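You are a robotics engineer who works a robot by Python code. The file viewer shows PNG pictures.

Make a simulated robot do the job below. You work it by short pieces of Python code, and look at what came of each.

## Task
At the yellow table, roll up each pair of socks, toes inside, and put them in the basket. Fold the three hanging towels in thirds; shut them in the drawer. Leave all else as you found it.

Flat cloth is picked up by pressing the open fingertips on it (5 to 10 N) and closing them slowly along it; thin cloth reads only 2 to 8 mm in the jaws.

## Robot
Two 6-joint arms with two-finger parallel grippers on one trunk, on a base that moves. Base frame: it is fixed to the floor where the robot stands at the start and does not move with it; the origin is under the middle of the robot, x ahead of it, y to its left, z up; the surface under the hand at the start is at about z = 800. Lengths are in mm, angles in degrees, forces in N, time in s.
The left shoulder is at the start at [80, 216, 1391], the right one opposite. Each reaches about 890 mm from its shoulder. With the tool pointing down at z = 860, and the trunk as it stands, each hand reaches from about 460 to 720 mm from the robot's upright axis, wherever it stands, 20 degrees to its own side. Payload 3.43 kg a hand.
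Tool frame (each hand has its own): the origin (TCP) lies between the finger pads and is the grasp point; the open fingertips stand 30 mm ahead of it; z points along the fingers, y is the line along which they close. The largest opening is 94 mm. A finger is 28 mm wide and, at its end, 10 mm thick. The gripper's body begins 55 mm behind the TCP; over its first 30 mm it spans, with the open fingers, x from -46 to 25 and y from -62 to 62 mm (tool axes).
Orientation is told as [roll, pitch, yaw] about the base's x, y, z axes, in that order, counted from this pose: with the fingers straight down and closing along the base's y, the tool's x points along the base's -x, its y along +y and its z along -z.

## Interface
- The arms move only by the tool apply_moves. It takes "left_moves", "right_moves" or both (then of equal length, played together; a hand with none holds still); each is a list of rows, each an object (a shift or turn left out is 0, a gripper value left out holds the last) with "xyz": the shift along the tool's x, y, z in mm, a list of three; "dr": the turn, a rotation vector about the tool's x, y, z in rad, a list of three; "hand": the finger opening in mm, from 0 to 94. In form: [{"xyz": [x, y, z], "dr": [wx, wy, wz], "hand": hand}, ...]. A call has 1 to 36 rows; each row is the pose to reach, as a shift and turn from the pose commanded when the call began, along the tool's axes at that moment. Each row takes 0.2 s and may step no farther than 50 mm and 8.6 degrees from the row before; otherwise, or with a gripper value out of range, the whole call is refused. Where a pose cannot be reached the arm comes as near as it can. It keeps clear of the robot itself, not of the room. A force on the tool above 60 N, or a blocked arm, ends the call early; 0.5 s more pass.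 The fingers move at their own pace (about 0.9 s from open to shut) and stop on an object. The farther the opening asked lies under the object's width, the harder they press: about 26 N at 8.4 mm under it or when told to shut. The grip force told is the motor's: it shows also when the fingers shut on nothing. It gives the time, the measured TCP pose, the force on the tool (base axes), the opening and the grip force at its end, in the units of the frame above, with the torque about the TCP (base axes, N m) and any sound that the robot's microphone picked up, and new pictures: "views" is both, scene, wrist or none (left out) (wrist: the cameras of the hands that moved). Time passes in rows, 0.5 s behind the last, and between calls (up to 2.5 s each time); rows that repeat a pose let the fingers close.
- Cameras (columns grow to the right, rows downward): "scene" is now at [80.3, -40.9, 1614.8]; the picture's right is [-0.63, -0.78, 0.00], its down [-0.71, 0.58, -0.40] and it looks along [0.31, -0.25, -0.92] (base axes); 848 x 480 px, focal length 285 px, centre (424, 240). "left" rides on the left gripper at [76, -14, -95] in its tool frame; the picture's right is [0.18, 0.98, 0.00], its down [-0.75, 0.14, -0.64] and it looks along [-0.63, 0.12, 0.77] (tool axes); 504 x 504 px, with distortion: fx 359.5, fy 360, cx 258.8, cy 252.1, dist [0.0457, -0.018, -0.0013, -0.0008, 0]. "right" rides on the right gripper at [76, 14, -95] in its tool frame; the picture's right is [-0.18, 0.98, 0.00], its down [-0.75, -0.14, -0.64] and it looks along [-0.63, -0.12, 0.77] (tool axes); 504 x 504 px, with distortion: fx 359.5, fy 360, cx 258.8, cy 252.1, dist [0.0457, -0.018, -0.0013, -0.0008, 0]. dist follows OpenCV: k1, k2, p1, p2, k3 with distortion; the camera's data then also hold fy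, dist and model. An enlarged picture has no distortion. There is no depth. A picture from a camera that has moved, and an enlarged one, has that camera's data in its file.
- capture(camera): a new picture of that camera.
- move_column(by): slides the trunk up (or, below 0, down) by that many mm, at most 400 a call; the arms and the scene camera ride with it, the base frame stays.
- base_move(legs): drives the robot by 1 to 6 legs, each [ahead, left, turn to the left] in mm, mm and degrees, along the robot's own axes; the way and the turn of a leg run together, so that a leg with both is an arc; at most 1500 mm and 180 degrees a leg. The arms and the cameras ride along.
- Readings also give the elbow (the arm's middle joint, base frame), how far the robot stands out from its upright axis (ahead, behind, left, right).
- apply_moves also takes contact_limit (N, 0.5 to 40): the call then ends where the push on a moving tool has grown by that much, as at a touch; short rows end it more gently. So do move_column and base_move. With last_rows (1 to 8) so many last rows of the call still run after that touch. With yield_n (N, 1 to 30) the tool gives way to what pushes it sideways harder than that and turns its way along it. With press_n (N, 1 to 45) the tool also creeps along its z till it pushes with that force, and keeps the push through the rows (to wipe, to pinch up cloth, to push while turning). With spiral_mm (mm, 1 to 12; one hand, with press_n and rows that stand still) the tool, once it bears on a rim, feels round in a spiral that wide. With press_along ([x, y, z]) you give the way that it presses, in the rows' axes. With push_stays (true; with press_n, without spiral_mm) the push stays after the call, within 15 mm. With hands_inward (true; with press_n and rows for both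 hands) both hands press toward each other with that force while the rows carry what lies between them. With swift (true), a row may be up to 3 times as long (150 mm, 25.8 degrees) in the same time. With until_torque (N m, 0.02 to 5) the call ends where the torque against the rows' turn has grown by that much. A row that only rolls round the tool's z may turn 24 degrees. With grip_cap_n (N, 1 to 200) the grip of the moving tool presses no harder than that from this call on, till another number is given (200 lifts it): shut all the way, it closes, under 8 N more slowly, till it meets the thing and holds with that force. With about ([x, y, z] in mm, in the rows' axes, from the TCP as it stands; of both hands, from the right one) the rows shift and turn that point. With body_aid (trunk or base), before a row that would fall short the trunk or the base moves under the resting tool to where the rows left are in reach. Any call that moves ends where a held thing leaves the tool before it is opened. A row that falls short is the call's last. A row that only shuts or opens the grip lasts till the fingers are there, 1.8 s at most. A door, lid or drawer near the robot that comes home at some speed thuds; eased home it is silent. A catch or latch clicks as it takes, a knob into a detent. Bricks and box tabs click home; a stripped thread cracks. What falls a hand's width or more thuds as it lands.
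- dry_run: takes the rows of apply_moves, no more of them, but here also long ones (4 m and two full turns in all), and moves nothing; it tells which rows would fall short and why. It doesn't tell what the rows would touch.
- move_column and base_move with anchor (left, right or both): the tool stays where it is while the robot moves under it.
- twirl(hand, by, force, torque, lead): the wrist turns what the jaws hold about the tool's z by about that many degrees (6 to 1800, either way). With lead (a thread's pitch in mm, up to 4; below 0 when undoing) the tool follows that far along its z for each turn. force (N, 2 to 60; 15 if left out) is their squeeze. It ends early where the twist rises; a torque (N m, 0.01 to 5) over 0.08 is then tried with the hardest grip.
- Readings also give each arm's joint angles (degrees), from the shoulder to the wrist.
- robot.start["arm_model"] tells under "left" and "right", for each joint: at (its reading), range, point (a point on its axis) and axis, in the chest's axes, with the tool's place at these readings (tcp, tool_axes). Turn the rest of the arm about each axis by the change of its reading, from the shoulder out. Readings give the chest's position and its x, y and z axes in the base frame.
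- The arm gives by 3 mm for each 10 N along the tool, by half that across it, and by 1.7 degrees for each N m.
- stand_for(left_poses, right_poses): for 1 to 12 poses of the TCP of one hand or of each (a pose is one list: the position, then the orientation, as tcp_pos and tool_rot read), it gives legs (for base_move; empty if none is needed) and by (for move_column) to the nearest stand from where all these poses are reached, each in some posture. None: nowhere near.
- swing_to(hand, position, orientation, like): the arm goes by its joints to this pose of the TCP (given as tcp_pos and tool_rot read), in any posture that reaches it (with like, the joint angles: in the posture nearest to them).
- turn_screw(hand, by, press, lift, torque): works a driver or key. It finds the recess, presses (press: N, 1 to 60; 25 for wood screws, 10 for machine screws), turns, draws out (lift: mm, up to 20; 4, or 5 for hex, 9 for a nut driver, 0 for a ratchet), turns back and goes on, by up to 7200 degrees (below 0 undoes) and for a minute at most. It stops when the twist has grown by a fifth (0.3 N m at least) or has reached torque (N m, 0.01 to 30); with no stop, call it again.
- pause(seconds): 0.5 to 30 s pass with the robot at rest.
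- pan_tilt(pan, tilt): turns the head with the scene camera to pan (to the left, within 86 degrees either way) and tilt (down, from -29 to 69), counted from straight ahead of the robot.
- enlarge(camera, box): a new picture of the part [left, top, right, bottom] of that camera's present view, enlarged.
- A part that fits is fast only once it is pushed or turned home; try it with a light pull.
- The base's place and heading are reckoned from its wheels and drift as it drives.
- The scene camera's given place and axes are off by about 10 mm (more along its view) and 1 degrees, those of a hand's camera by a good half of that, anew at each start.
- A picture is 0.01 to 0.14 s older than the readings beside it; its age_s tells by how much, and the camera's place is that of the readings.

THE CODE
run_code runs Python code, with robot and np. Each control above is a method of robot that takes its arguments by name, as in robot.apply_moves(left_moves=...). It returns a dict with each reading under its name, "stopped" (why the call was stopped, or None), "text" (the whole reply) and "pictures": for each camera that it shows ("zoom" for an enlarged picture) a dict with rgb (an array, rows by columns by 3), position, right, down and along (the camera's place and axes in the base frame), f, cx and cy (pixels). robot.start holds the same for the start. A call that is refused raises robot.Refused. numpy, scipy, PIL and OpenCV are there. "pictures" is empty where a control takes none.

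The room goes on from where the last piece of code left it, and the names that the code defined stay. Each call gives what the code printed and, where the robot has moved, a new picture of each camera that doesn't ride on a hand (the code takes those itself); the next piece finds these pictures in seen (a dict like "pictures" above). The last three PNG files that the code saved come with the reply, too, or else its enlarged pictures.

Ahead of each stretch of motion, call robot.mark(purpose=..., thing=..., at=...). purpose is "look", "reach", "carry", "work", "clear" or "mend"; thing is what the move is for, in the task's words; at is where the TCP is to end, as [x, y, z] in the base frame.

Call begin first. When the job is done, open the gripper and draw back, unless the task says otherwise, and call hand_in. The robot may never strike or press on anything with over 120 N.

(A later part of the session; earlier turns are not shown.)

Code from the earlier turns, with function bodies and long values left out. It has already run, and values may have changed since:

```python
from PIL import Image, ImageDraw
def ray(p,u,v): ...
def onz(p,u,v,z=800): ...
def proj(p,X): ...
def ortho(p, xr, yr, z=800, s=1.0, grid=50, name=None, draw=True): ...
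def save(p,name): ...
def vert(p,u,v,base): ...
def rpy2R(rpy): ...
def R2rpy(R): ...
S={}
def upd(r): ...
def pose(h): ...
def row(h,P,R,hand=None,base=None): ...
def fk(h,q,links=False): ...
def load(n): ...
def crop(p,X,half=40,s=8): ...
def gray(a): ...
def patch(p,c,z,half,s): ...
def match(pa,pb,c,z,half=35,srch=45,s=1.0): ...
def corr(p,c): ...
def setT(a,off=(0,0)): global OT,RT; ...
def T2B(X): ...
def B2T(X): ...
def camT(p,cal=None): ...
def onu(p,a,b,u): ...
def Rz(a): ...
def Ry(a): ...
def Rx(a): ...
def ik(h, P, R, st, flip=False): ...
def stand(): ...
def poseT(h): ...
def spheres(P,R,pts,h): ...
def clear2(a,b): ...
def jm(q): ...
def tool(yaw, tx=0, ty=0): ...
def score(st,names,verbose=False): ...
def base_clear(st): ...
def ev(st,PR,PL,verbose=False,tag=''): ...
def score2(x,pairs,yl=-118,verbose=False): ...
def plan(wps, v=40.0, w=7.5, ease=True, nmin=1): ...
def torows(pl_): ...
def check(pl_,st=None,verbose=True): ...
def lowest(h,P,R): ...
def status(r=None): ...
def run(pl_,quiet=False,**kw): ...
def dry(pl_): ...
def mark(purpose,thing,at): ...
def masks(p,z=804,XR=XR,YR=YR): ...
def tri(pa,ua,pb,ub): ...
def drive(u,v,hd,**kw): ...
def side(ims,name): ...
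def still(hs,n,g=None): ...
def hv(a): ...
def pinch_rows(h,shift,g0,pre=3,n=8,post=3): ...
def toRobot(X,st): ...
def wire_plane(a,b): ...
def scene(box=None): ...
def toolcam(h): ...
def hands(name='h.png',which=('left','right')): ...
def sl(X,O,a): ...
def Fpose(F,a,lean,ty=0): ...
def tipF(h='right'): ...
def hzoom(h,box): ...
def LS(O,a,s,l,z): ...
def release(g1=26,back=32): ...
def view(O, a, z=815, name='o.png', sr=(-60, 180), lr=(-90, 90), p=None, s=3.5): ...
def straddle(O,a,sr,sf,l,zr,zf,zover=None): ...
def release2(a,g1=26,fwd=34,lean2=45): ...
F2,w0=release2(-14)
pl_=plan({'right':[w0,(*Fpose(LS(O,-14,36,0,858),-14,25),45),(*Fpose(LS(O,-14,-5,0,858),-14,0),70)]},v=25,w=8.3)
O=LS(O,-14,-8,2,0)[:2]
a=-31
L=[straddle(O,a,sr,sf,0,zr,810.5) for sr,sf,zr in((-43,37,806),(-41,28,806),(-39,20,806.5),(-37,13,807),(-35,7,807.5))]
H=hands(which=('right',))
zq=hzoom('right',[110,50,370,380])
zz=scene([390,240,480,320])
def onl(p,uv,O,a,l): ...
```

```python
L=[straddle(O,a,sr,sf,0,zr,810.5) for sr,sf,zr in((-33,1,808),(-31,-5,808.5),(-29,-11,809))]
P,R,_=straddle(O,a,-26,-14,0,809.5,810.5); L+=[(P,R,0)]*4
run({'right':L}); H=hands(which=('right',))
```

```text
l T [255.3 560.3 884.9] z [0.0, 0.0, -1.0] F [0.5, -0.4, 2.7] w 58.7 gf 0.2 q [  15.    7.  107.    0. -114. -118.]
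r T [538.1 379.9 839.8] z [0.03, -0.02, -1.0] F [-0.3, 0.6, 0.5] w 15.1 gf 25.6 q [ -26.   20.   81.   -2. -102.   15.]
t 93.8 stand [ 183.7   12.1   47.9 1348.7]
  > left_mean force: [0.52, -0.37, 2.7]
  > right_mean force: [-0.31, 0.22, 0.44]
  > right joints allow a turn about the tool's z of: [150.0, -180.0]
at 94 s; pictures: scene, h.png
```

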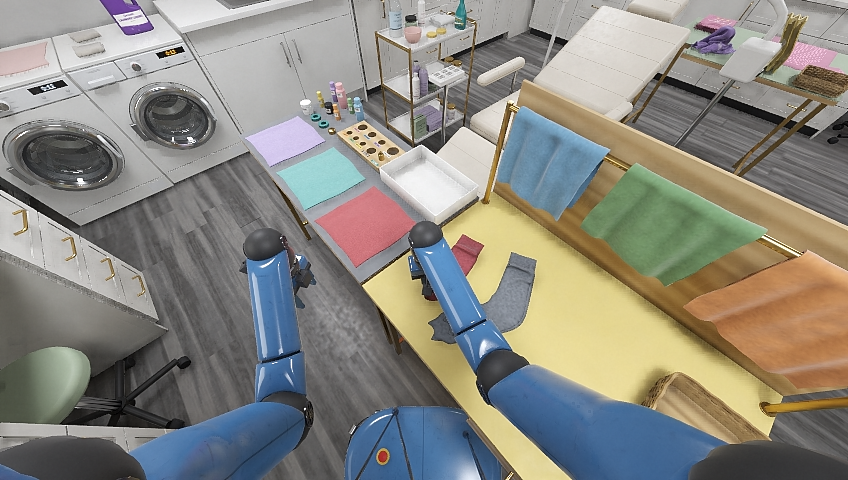

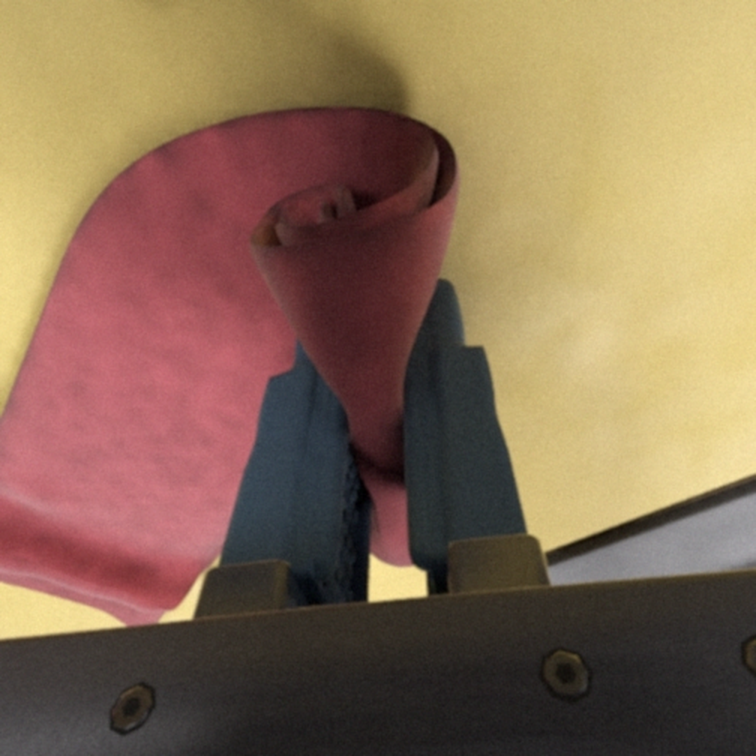

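```python
F0=tipF(); Fd=F0+hv(140)*48; Fd[2]=817; O=Fd[:2].copy()
pl_=plan({'right':[(*Fpose(Fd,-41,0),0),(*Fpose(LS(O,-30,8,0,833),-36,22),0),(*Fpose(LS(O,-30,24,0,835),-27,44),0),(*Fpose(LS(O,-30,37,0,826),-20,60),0)]},v=16)
check(pl_); run(pl_); H=hands(which=('right',)); zz=scene([380,230,500,350])
```

```text
right rows 13 joint margins [ 78.  84.  44. 108.  14. 144.] slack 29 elbow low 960 body low 814
arm-arm 163
l T [255.4 560.4 884.8] z [0.0, 0.0, -1.0] F [0.5, 0.5, 1.6] w 58.7 gf 0.0 q [  15.    7.  107.    0. -114. -118.]
r T [559.2 383.3 841.1] z [-0.81, 0.29, -0.51] F [-1.5, -1.0, 2.4] w 14.3 gf 25.2 q [  -3.   30.   47.   55. -100.  -22.]
t 98.7 stand [ 183.8   12.2   47.9 1348.7]
  > right joints allow a turn about the tool's z of: [190.0, -150.0]
at 99 s; pictures: scene, h.png
```

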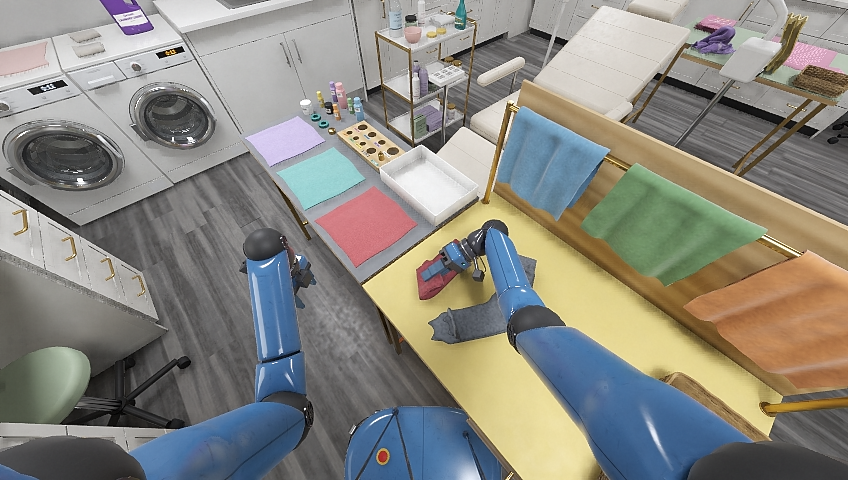

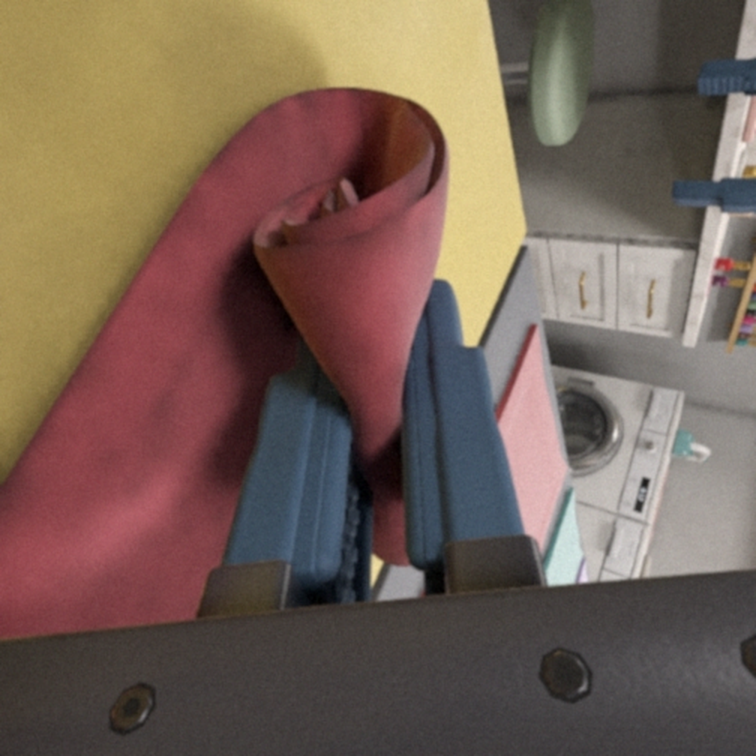

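```python
O=tipF()[:2].copy(); a=-20
F2,w0=release2(a,g1=30,fwd=64,lean2=42)
pl_=plan({'right':[w0,(*Fpose(LS(O,a,72,0,866),a,22),55),(*Fpose(LS(O,a,20,0,866),a,-3),80)]},v=22,w=8.3)
check(pl_); run(pl_); H=hands(which=('right',)); view(O,a,sr=(-80,160),lr=(-100,100),z=820)
```

```text
right rows 10 joint margins [ 82.  88.  48. 111.   5. 152.] slack 36 elbow low 973 body low 825
arm-arm 205
l T [255.4 560.3 884.9] z [0.0, 0.0, -1.0] F [0.6, 0.5, 1.7] w 58.7 gf 0.0 q [  15.    7.  107.    0. -114. -118.]
r T [551.6 384.8 896.2] z [0.05, -0.01, -1.0] F [0.4, 1.1, 0.2] w 80.6 gf 0.1 q [ -25.   22.   88.   -3. -110.    2.]
t 102.4 stand [ 183.8   12.    47.9 1348.7]
  > right joints allow a turn about the tool's z of: [170.0, -170.0]
at 102 s; pictures: scene, h.png, o.png
```

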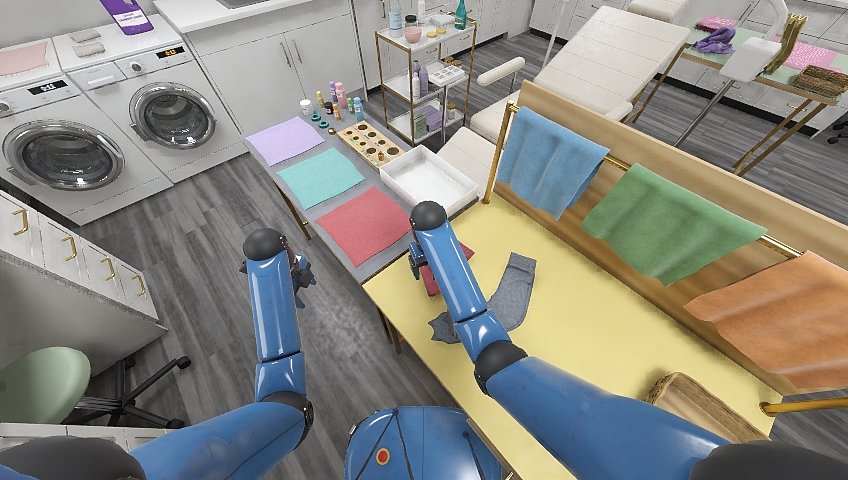

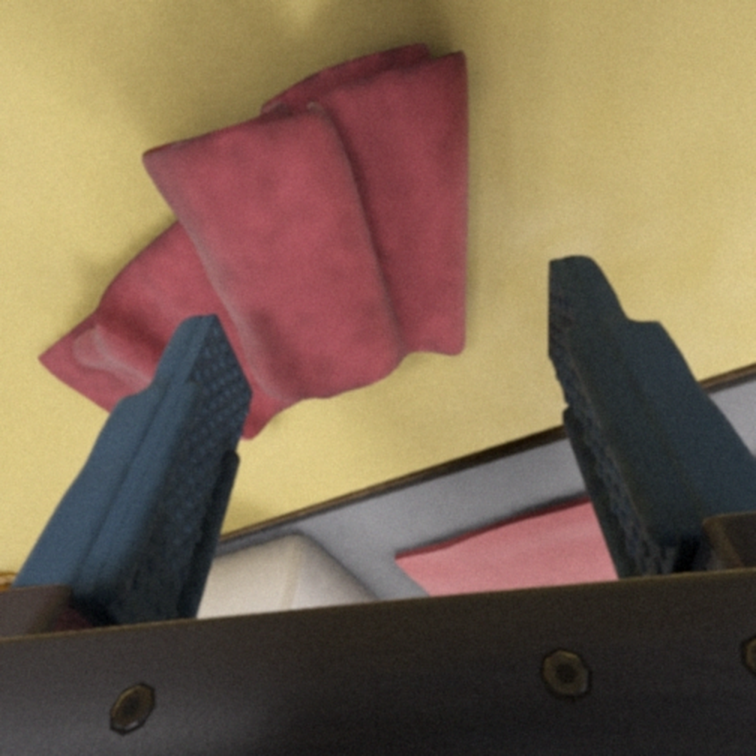

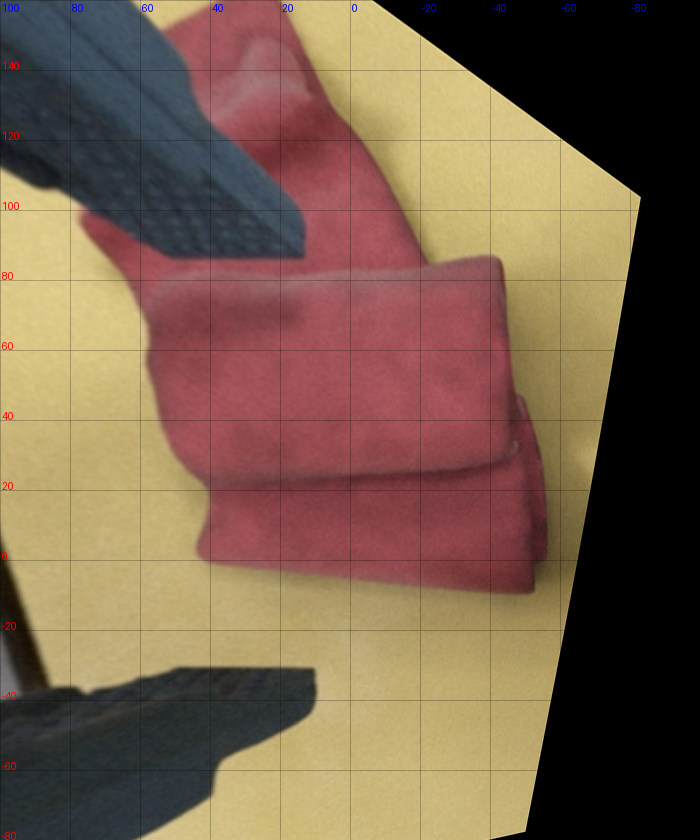

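```python
Hprev=H; a=-19
mark('mend','red socks',LS(O,a,45,1,850))
run(plan({'right':[straddle(O,a,16,54,1,819,827,846)]},v=22),quiet=True)
H=hands(which=('right',))
for ua,ub in(((145,153),None),):
    pass
```

```text
at 103 s; pictures: scene, h.png
```

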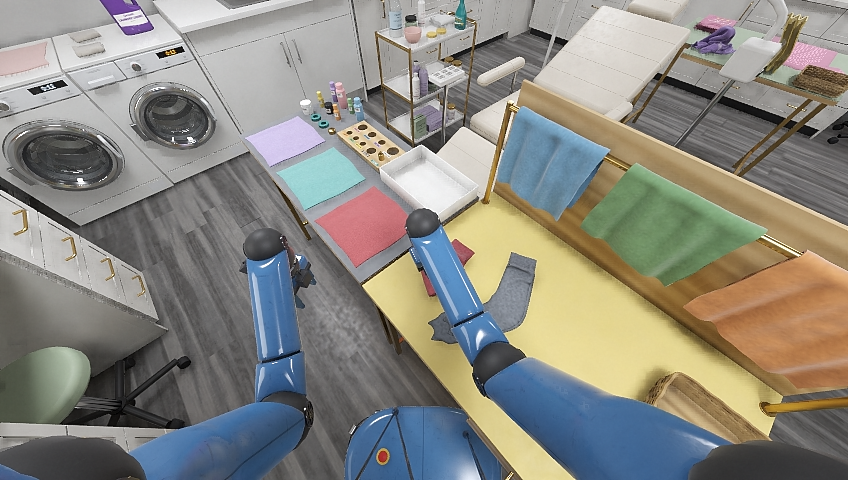

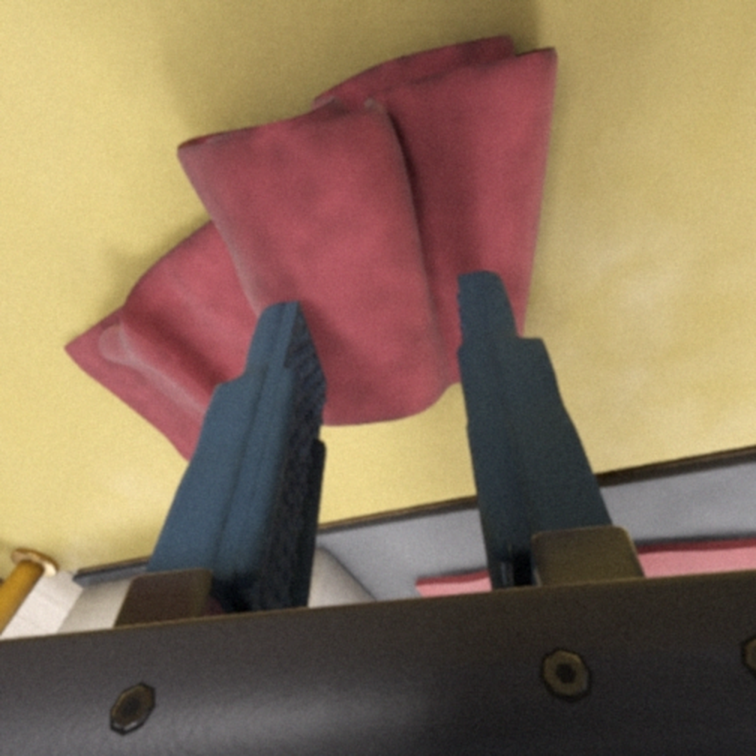

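```python
for nm,ua,ub in(('front',(144,154),(179,149)),('apex',(315,104),(371,100)),('rear',(466,53),(555,49)),('low',(427,44),(512,37)),('neg',(262,108),(314,101)),('cuff',(39,358),(65,348))):
    X,e=tri(Hprev['right'],np.array(ua)/1.5,H['right'],np.array(ub)/1.5); print(nm,sl(X,O,a),X[2].round(0),round(e,1))
zq=hzoom('right',[100,10,390,300]); Image.fromarray(zq['rgb']).resize((1008,1008),Image.LANCZOS).save('z.png')
```

```text
front [ 78. -46.] 832.0 0.8
apex [ 26. -52.] 841.0 0.4
rear [-12. -48.] 798.0 0.3
low [ -1. -56.] 821.0 0.4
neg [ 49. -48.] 810.0 0.3
cuff [180.  29.] 805.0 0.1
at 103 s; pictures: z.png
```

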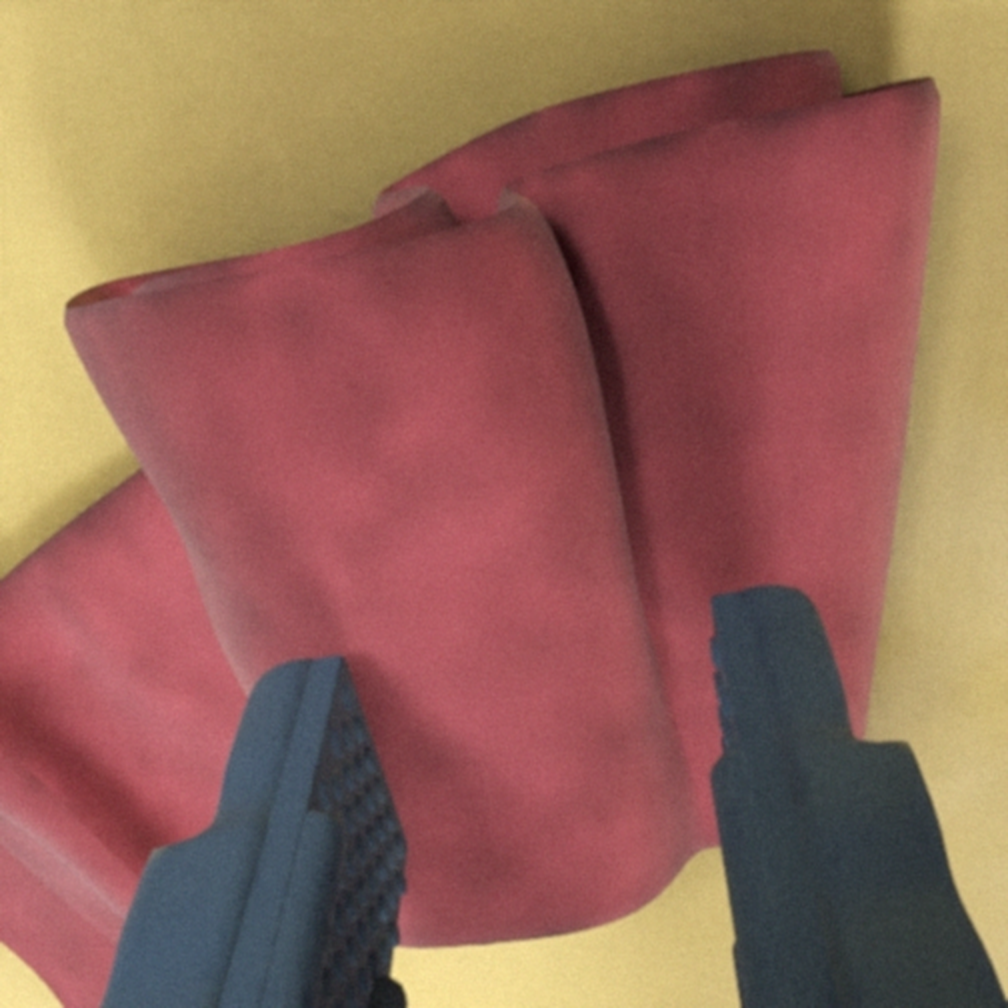

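```python
run(plan({'right':[straddle(O,a,17,54,1,819,825)]},v=15),quiet=True)
L=[straddle(O,a,sr,sf,1,zr,824) for sr,sf,zr in((22,53,819),(27,52,819.5),(31,51,820),(35,50,820.5))]
P,R,_=straddle(O,a,40,49,1,821,824); L+=[(P,R,0)]*4
run({'right':L}); H=hands(which=('right',))
```

```text
l T [255.3 560.3 884.9] z [0.0, 0.0, -1.0] F [0.5, 0.6, 1.6] w 58.7 gf 0.0 q [  15.    7.  107.    0. -114. -118.]
r T [573.2 380.  852.2] z [0.15, -0.05, -0.99] F [-1.6, 1.3, 1.1] w 8.5 gf 8.7 q [ -25.   22.   80.   -9. -102.   -0.]
t 106.1 stand [ 183.6   12.1   47.9 1348.7]
  > left_mean force: [0.49, 0.51, 1.63]
  > right_mean force: [-1.63, 1.19, 1.05]
  > right joints allow a turn about the tool's z of: [170.0, -170.0]
at 106 s; pictures: scene, h.png
```

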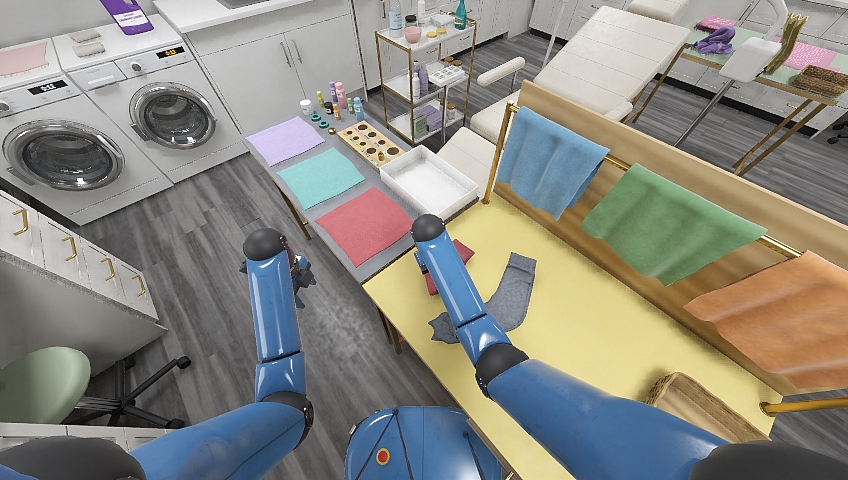

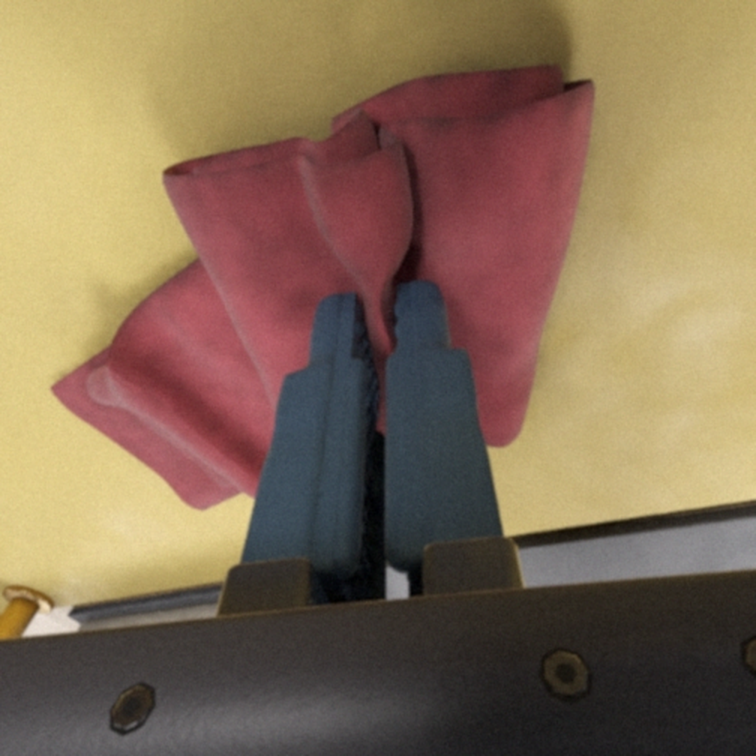

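```python
F0=tipF()
pl_=plan({'right':[(*Fpose(LS(F0,a,-15,0,836),a,-9),0),(*Fpose(LS(F0,a,-80,0,838),a,-10),0),(*Fpose(LS(F0,a,-132,0,824),a,-10),0)]},v=16)
check(pl_); run(pl_); H=hands(which=('right',)); zz=scene([370,210,550,370])
side([ortho(zz,(380,900),(100,520),z=808,s=1.5),view(tipF(),a,z=812,sr=(-40,260),lr=(-90,150),s=2.6,name=None)],'o.png')
```

```text
right rows 10 joint margins [ 67.  88.  65. 154.  10. 157.] slack 97 elbow low 970 body low 896
arm-arm 98
l T [255.4 560.3 884.9] z [0.0, 0.0, -1.0] F [0.5, 0.5, 1.7] w 58.7 gf 0.0 q [  15.    7.  107.    0. -114. -118.]
r T [447.5 422.6 853.8] z [0.16, -0.06, -0.98] F [1.7, -0.1, 1.6] w 8.5 gf 8.4 q [ -40.   26.   74.  -10. -103.   15.]
t 108.6 stand [ 183.8   12.    47.9 1348.7]
  > right joints allow a turn about the tool's z of: [150.0, -180.0]
at 109 s; pictures: scene, h.png, o.png
```

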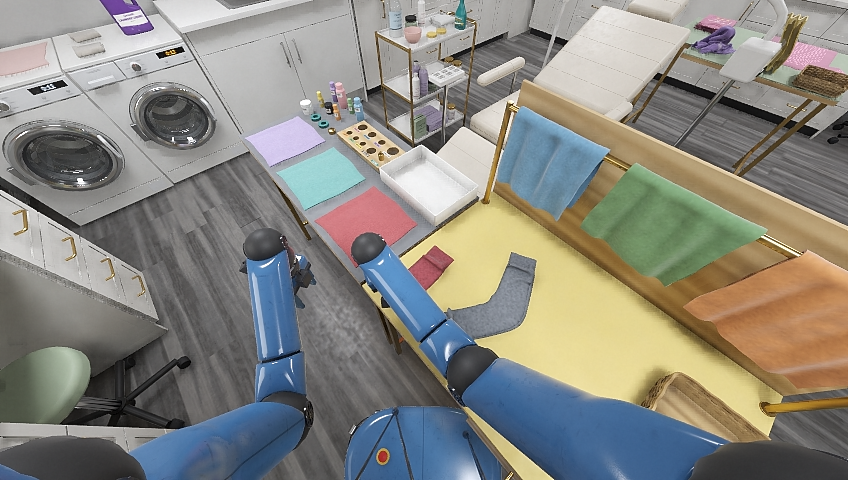

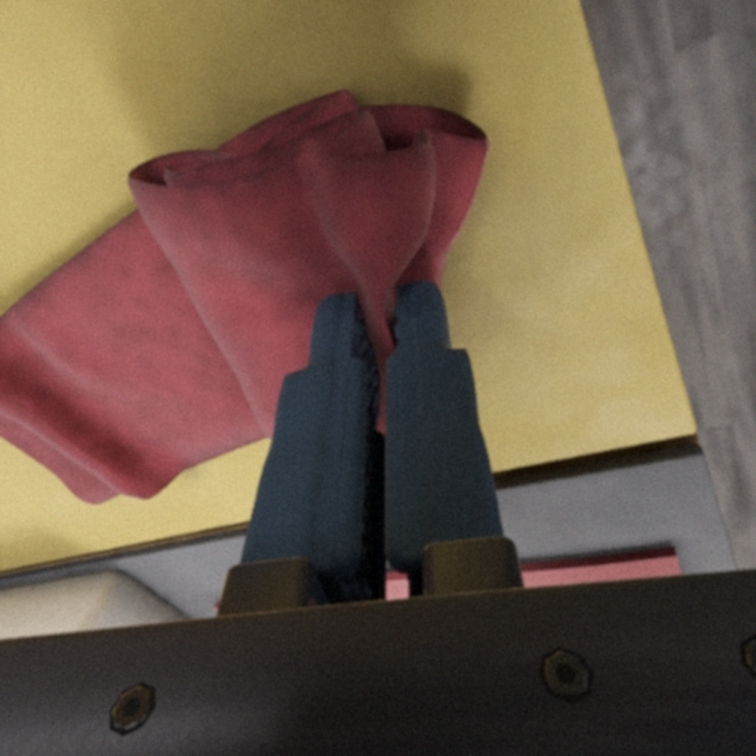

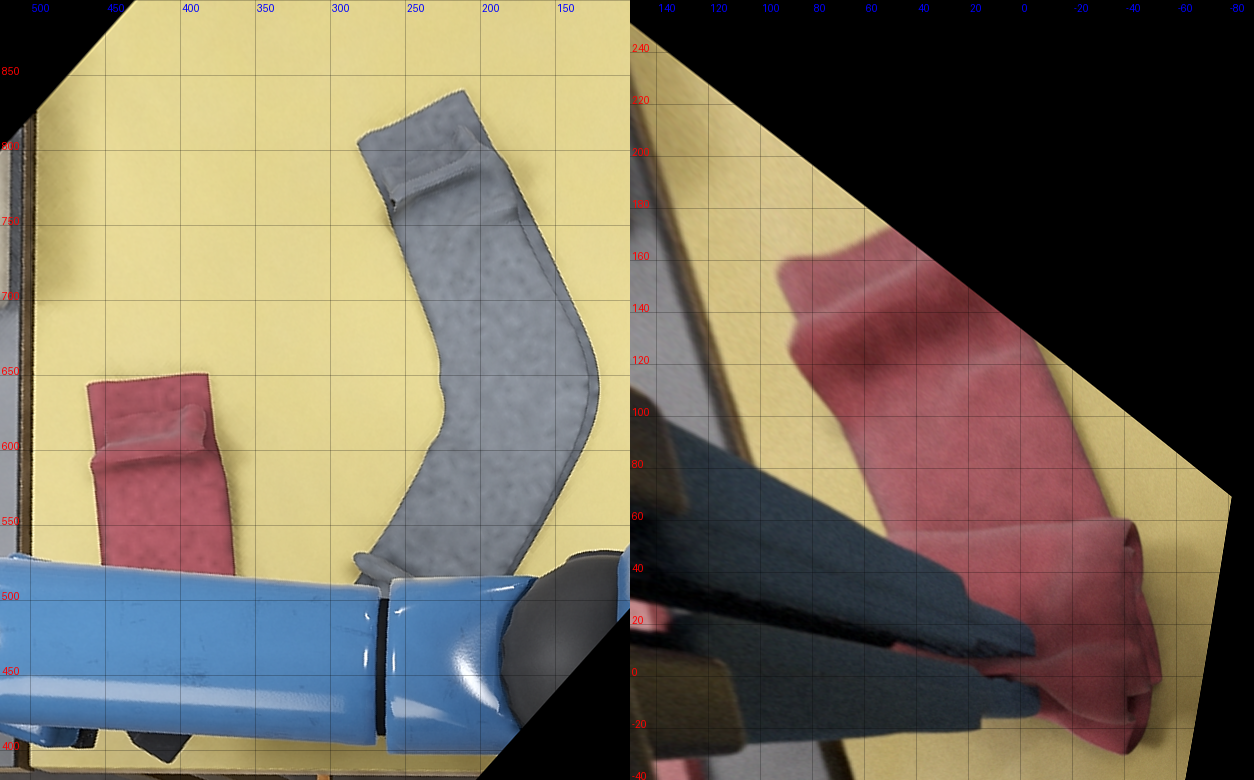

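```python
zq=hzoom('right',[70,30,350,260]); Image.fromarray(zq['rgb']).resize((1008,1008),Image.LANCZOS).save('z.png')
zz=scene([365,250,455,330]); Image.fromarray(zz['rgb']).save('z2.png')
```

```text
at 109 s; pictures: z.png, z2.png
```

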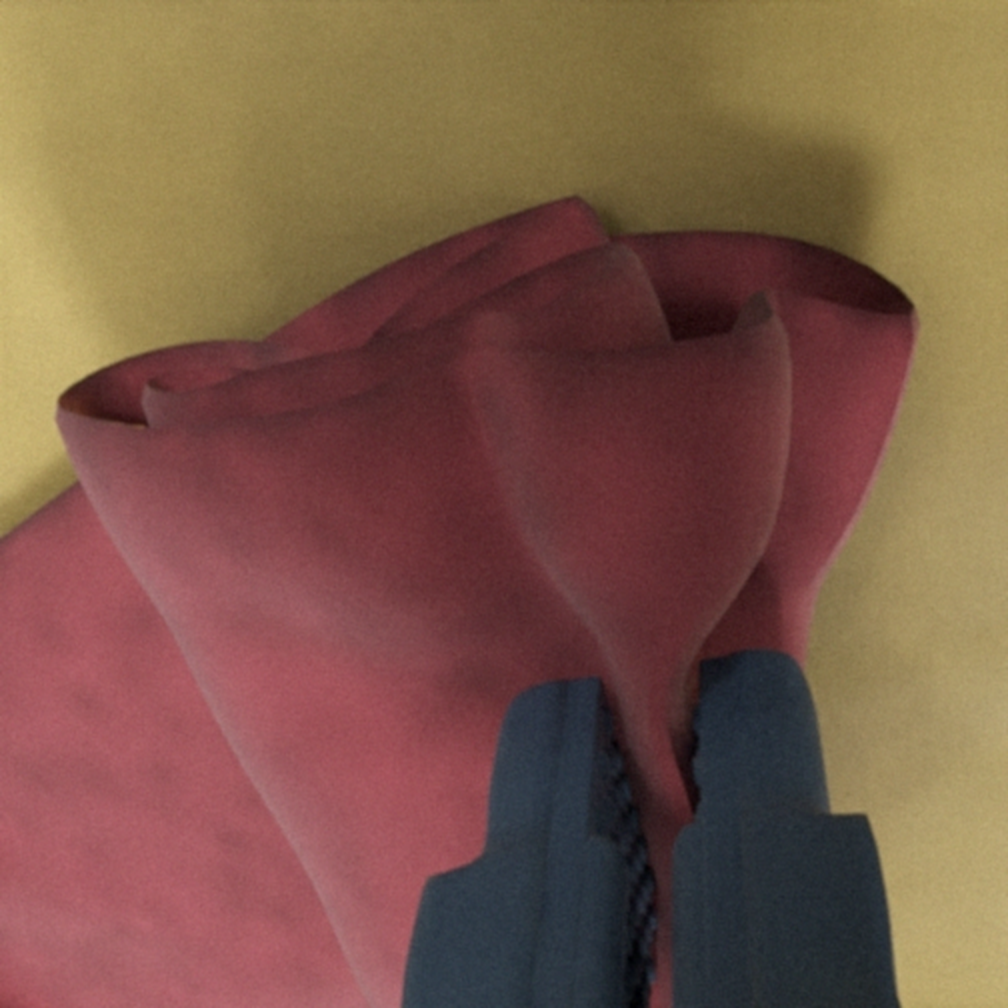

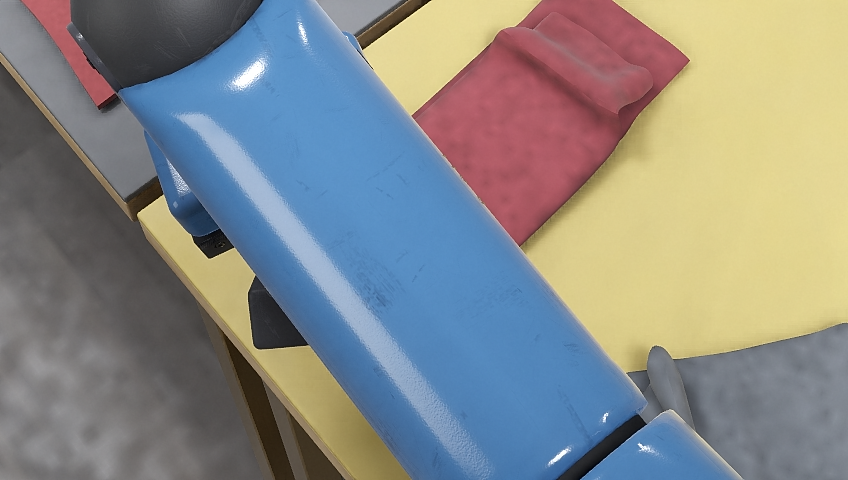

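```python
F0=tipF(); O=F0[:2].copy()
pl_=plan({'right':[(*Fpose(LS(O,-7,0,0,850),-18,-6),0),(*Fpose(LS(O,-7,18,0,880),-12,10,3),0)]},v=14)
check(pl_); run(pl_); H=hands(which=('right',)); zz=scene([370,210,550,370])
zq=hzoom('right',[100,30,380,310]); Image.fromarray(zq['rgb']).resize((1008,1008),Image.LANCZOS).save('z.png')
ortho(zz,(380,750),(250,520),z=808,s=2,name='o.png')
```

```text
right rows 6 joint margins [ 67.  89.  58. 153.   7. 157.] slack 102 elbow low 974 body low 906
arm-arm 98
l T [255.5 560.4 884.9] z [0.0, 0.0, -1.0] F [0.4, 0.5, 1.6] w 58.7 gf 0.0 q [  15.    7.  107.    0. -114. -118.]
r T [475.5 416.5 908.9] z [-0.16, 0.09, -0.98] F [-1.1, 0.6, 1.4] w 8.3 gf 8.1 q [ -29.   23.   88.   10. -108.    3.]
t 110.3 stand [ 184.    12.2   47.9 1348.6]
  > right joints allow a turn about the tool's z of: [170.0, -170.0]
at 110 s; pictures: scene, h.png, z.png, o.png
```

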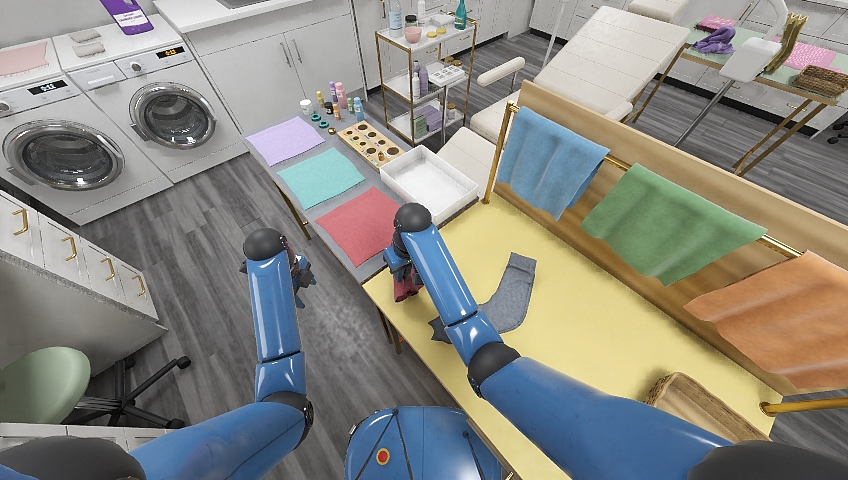

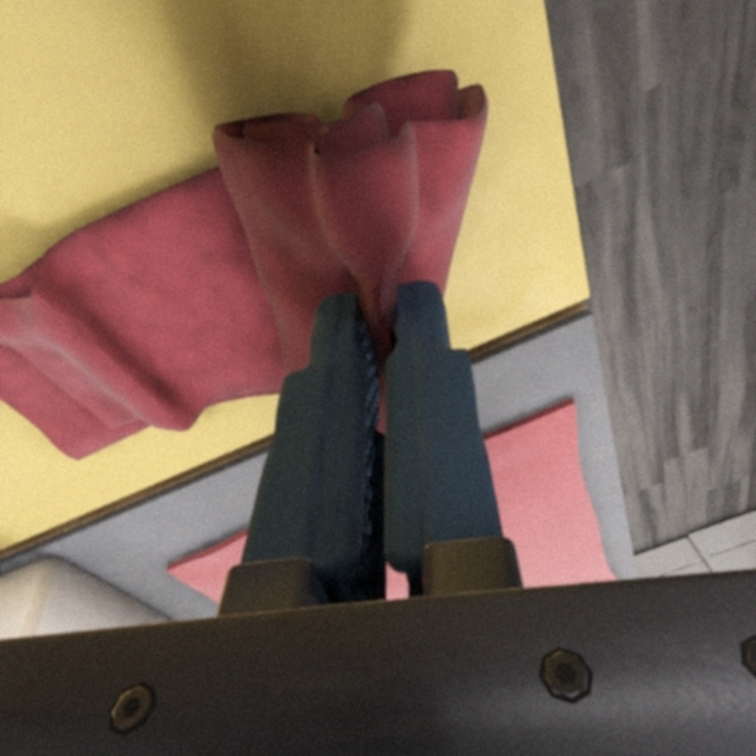

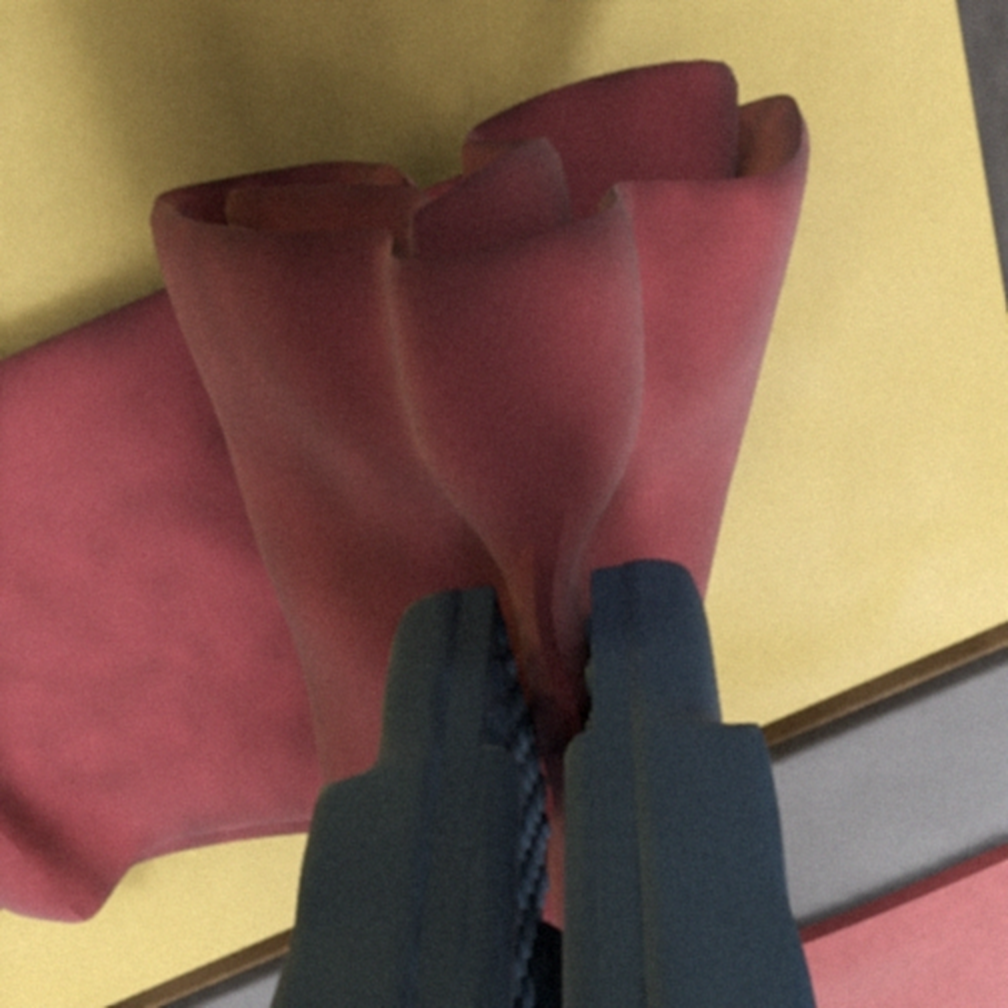

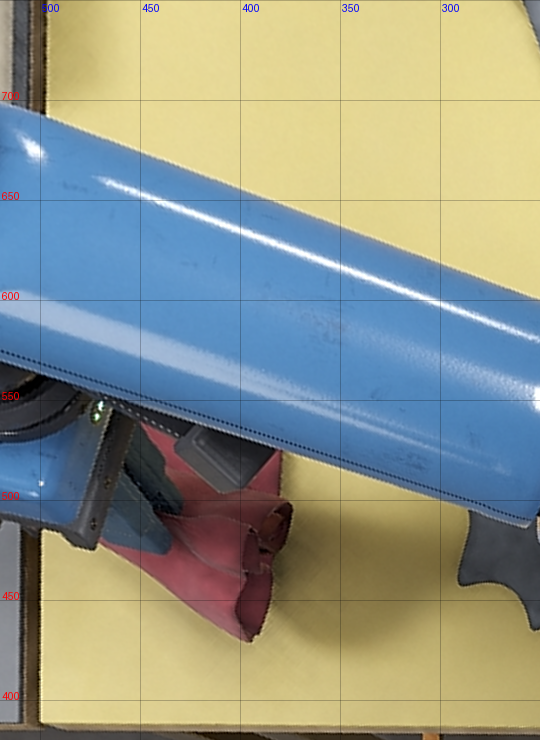

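```python
q=H['right']; print('cuff far corner',onz(q,80/1.5,458/1.5,804),'F',tipF())
zs2=scene([375,260,435,315]); Image.fromarray(zs2['rgb']).save('z2.png')
# rear fold near corner: hand (485,92) ; scene ortho (430,395,808)
print('rear', tri(q,np.array([485,95])/1.5,zz,proj(zz,[429,394,808])))
print('front', tri(q,np.array([215,130])/1.5,zz,proj(zz,[497,378,808])))
print('apex', tri(q,np.array([410,125])/1.5,zz,proj(zz,[464,395,808])))
```

```text
cuff far corner [628.9 468.  804. ] F [470.7 419.1 879.4]
rear (array([421.8, 384.3, 846. ]), np.float64(8.189406129857183))
front (array([489.4, 369.2, 833.7]), np.float64(0.8077453537093114))
apex (array([445.6, 370. , 884.8]), np.float64(6.532853772019838))
at 110 s; pictures: z2.png
```

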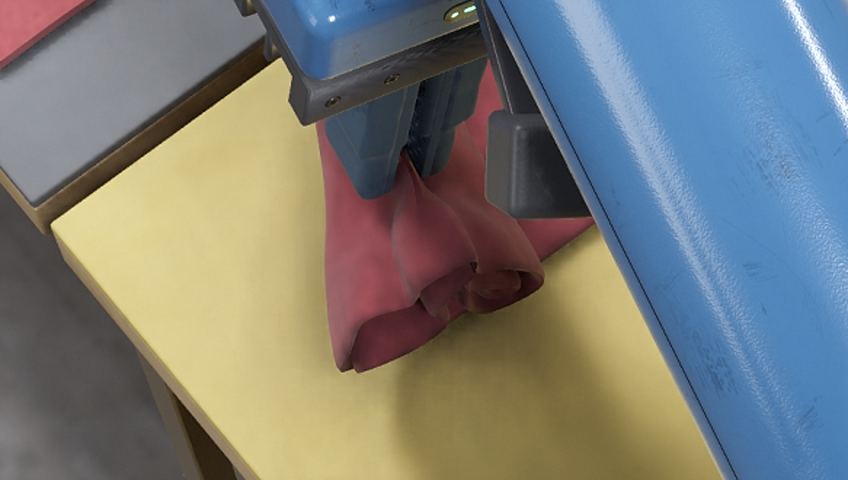

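```python
mark('work','red socks',[545,416,850])
pl_=plan({'right':[(*Fpose([476,419,866],-6,30,4),0),(*Fpose([500,417,856],-1,42,6),0),(*Fpose([522,415,831],3,48,6),0)]},v=12)
check(pl_); run(pl_); H=hands(which=('right',)); zs2=scene([375,240,465,320]); Image.fromarray(zs2['rgb']).save('z2.png')
```

```text
right rows 10 joint margins [ 80.  85.  37. 121.   8. 139.] slack 17 elbow low 974 body low 839
arm-arm 152
l T [255.3 560.4 884.8] z [0.0, 0.0, -1.0] F [0.4, 0.6, 1.6] w 58.7 gf 0.0 q [  15.    7.  107.    0. -114. -118.]
r T [544.4 413.  851.2] z [-0.74, 0.06, -0.66] F [-0.2, -0.8, 2.6] w 8.1 gf 8.0 q [ -10.   39.   39.   42. -101.  -33.]
t 112.9 stand [ 183.7   12.2   47.9 1348.7]
  > right joints allow a turn about the tool's z of: [200.0, -130.0]
at 113 s; pictures: scene, h.png, z2.png
```

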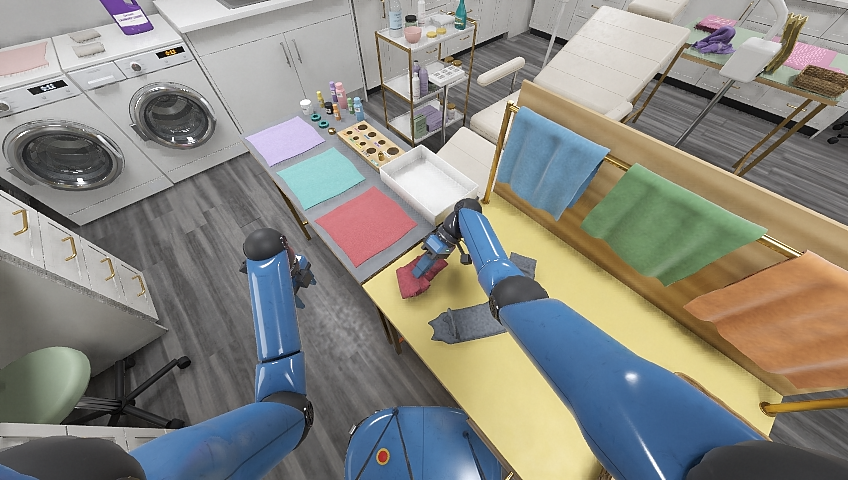

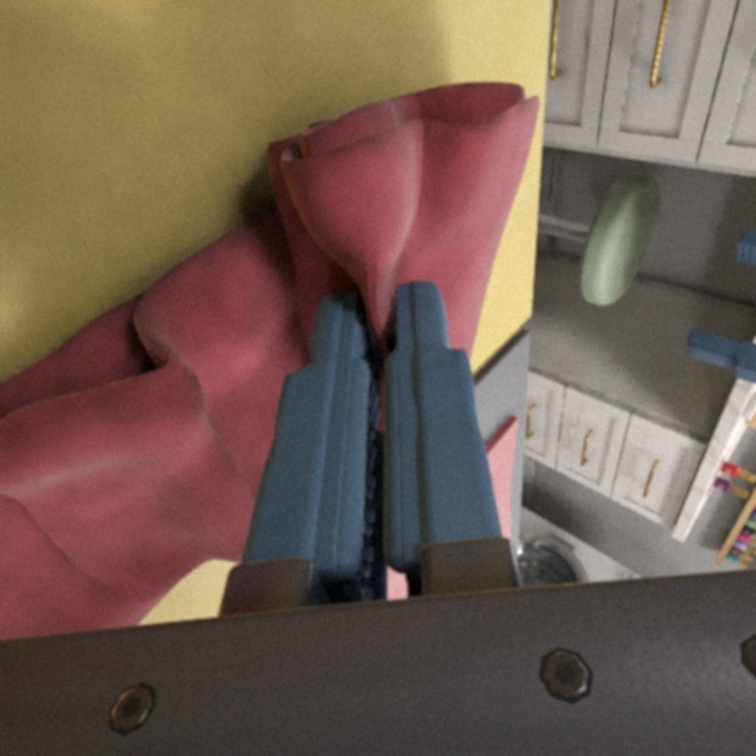

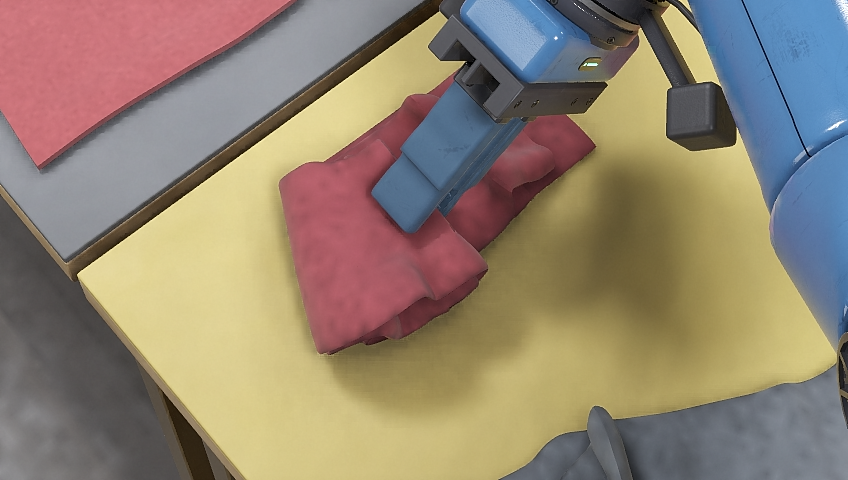

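```python
zq=hzoom('right',[150,30,380,260]); Image.fromarray(zq['rgb']).resize((1008,1008),Image.LANCZOS).save('z.png')
zs3=scene([395,268,437,306]); Image.fromarray(zs3['rgb']).save('z2.png')
q=H['right']; print('F',tipF())
print('kink',tri(q,np.array([537,98])/1.5,zs2,(322,353)))
print('ridge front',tri(q,np.array([283,155])/1.5,zs2,(487,268)))
print('cuff near',onz(zs2,595,146,804))
```

```text
F [522.  414.9 831.3]
kink (array([446.9, 381.2, 830. ]), np.float64(1.412078416377146))
ridge front (array([533.9, 364.1, 825.4]), np.float64(2.463668331943236))
cuff near [628.5 383.5 804. ]
at 113 s; pictures: z.png, z2.png
```

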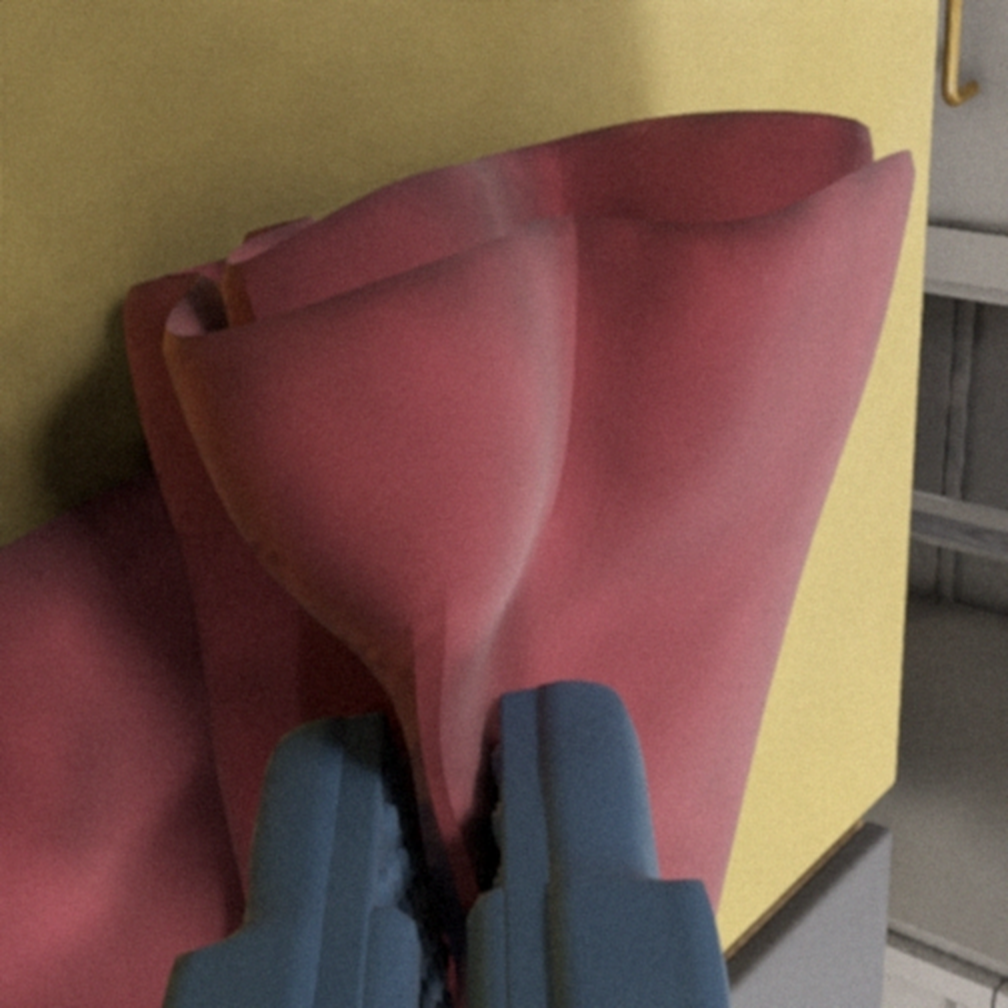

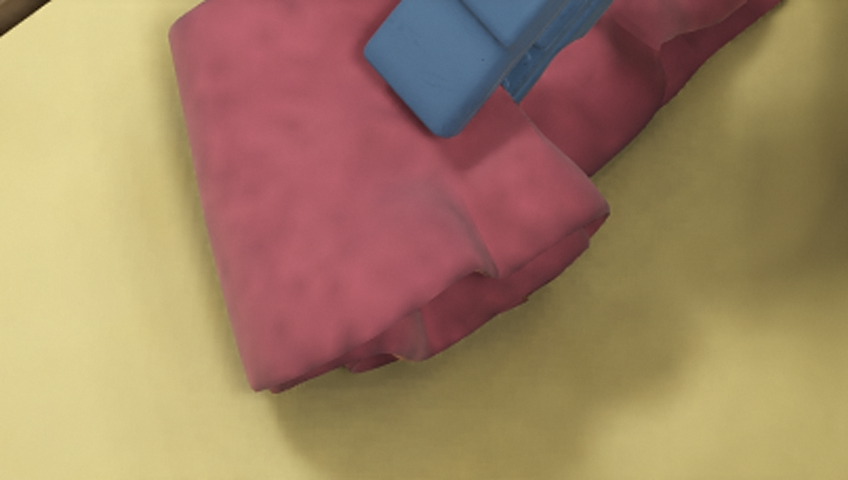

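```python
O=tipF()[:2].copy(); a=3
F2,w0=release2(a,g1=26,fwd=22,lean2=36)
pl_=plan({'right':[w0,(*Fpose(LS(O,a,24,-8,868),a,22,8),45),(*Fpose(LS(O,a,-25,-25,872),a-5,3,18),70)]},v=22,w=8.3)
check(pl_); run(pl_); H=hands(which=('right',)); zs2=scene([375,240,465,320]); Image.fromarray(zs2['rgb']).save('z2.png')
zq=hzoom('right',[80,80,380,380]); Image.fromarray(zq['rgb']).resize((1008,1008),Image.LANCZOS).save('z.png')
```

```text
right rows 8 joint margins [ 81.  76.  41. 125.   8. 141.] slack 24 elbow low 943 body low 854
arm-arm 195
l T [255.4 560.4 884.9] z [0.0, 0.0, -1.0] F [1.8, 0.6, 1.8] w 58.7 gf 0.0 q [  15.    7.  107.    0. -114. -118.]
r T [499.5 379.7 900.6] z [-0.04, 0.31, -0.95] F [0.4, 1.0, 0.3] w 70.1 gf 0.1 q [-26.  10. 104.   7. -98. -11.]
t 115.9 stand [ 183.8   12.2   47.9 1348.7]
  > right joints allow a turn about the tool's z of: [180.0, -160.0]
at 116 s; pictures: scene, h.png, z2.png, z.png
```

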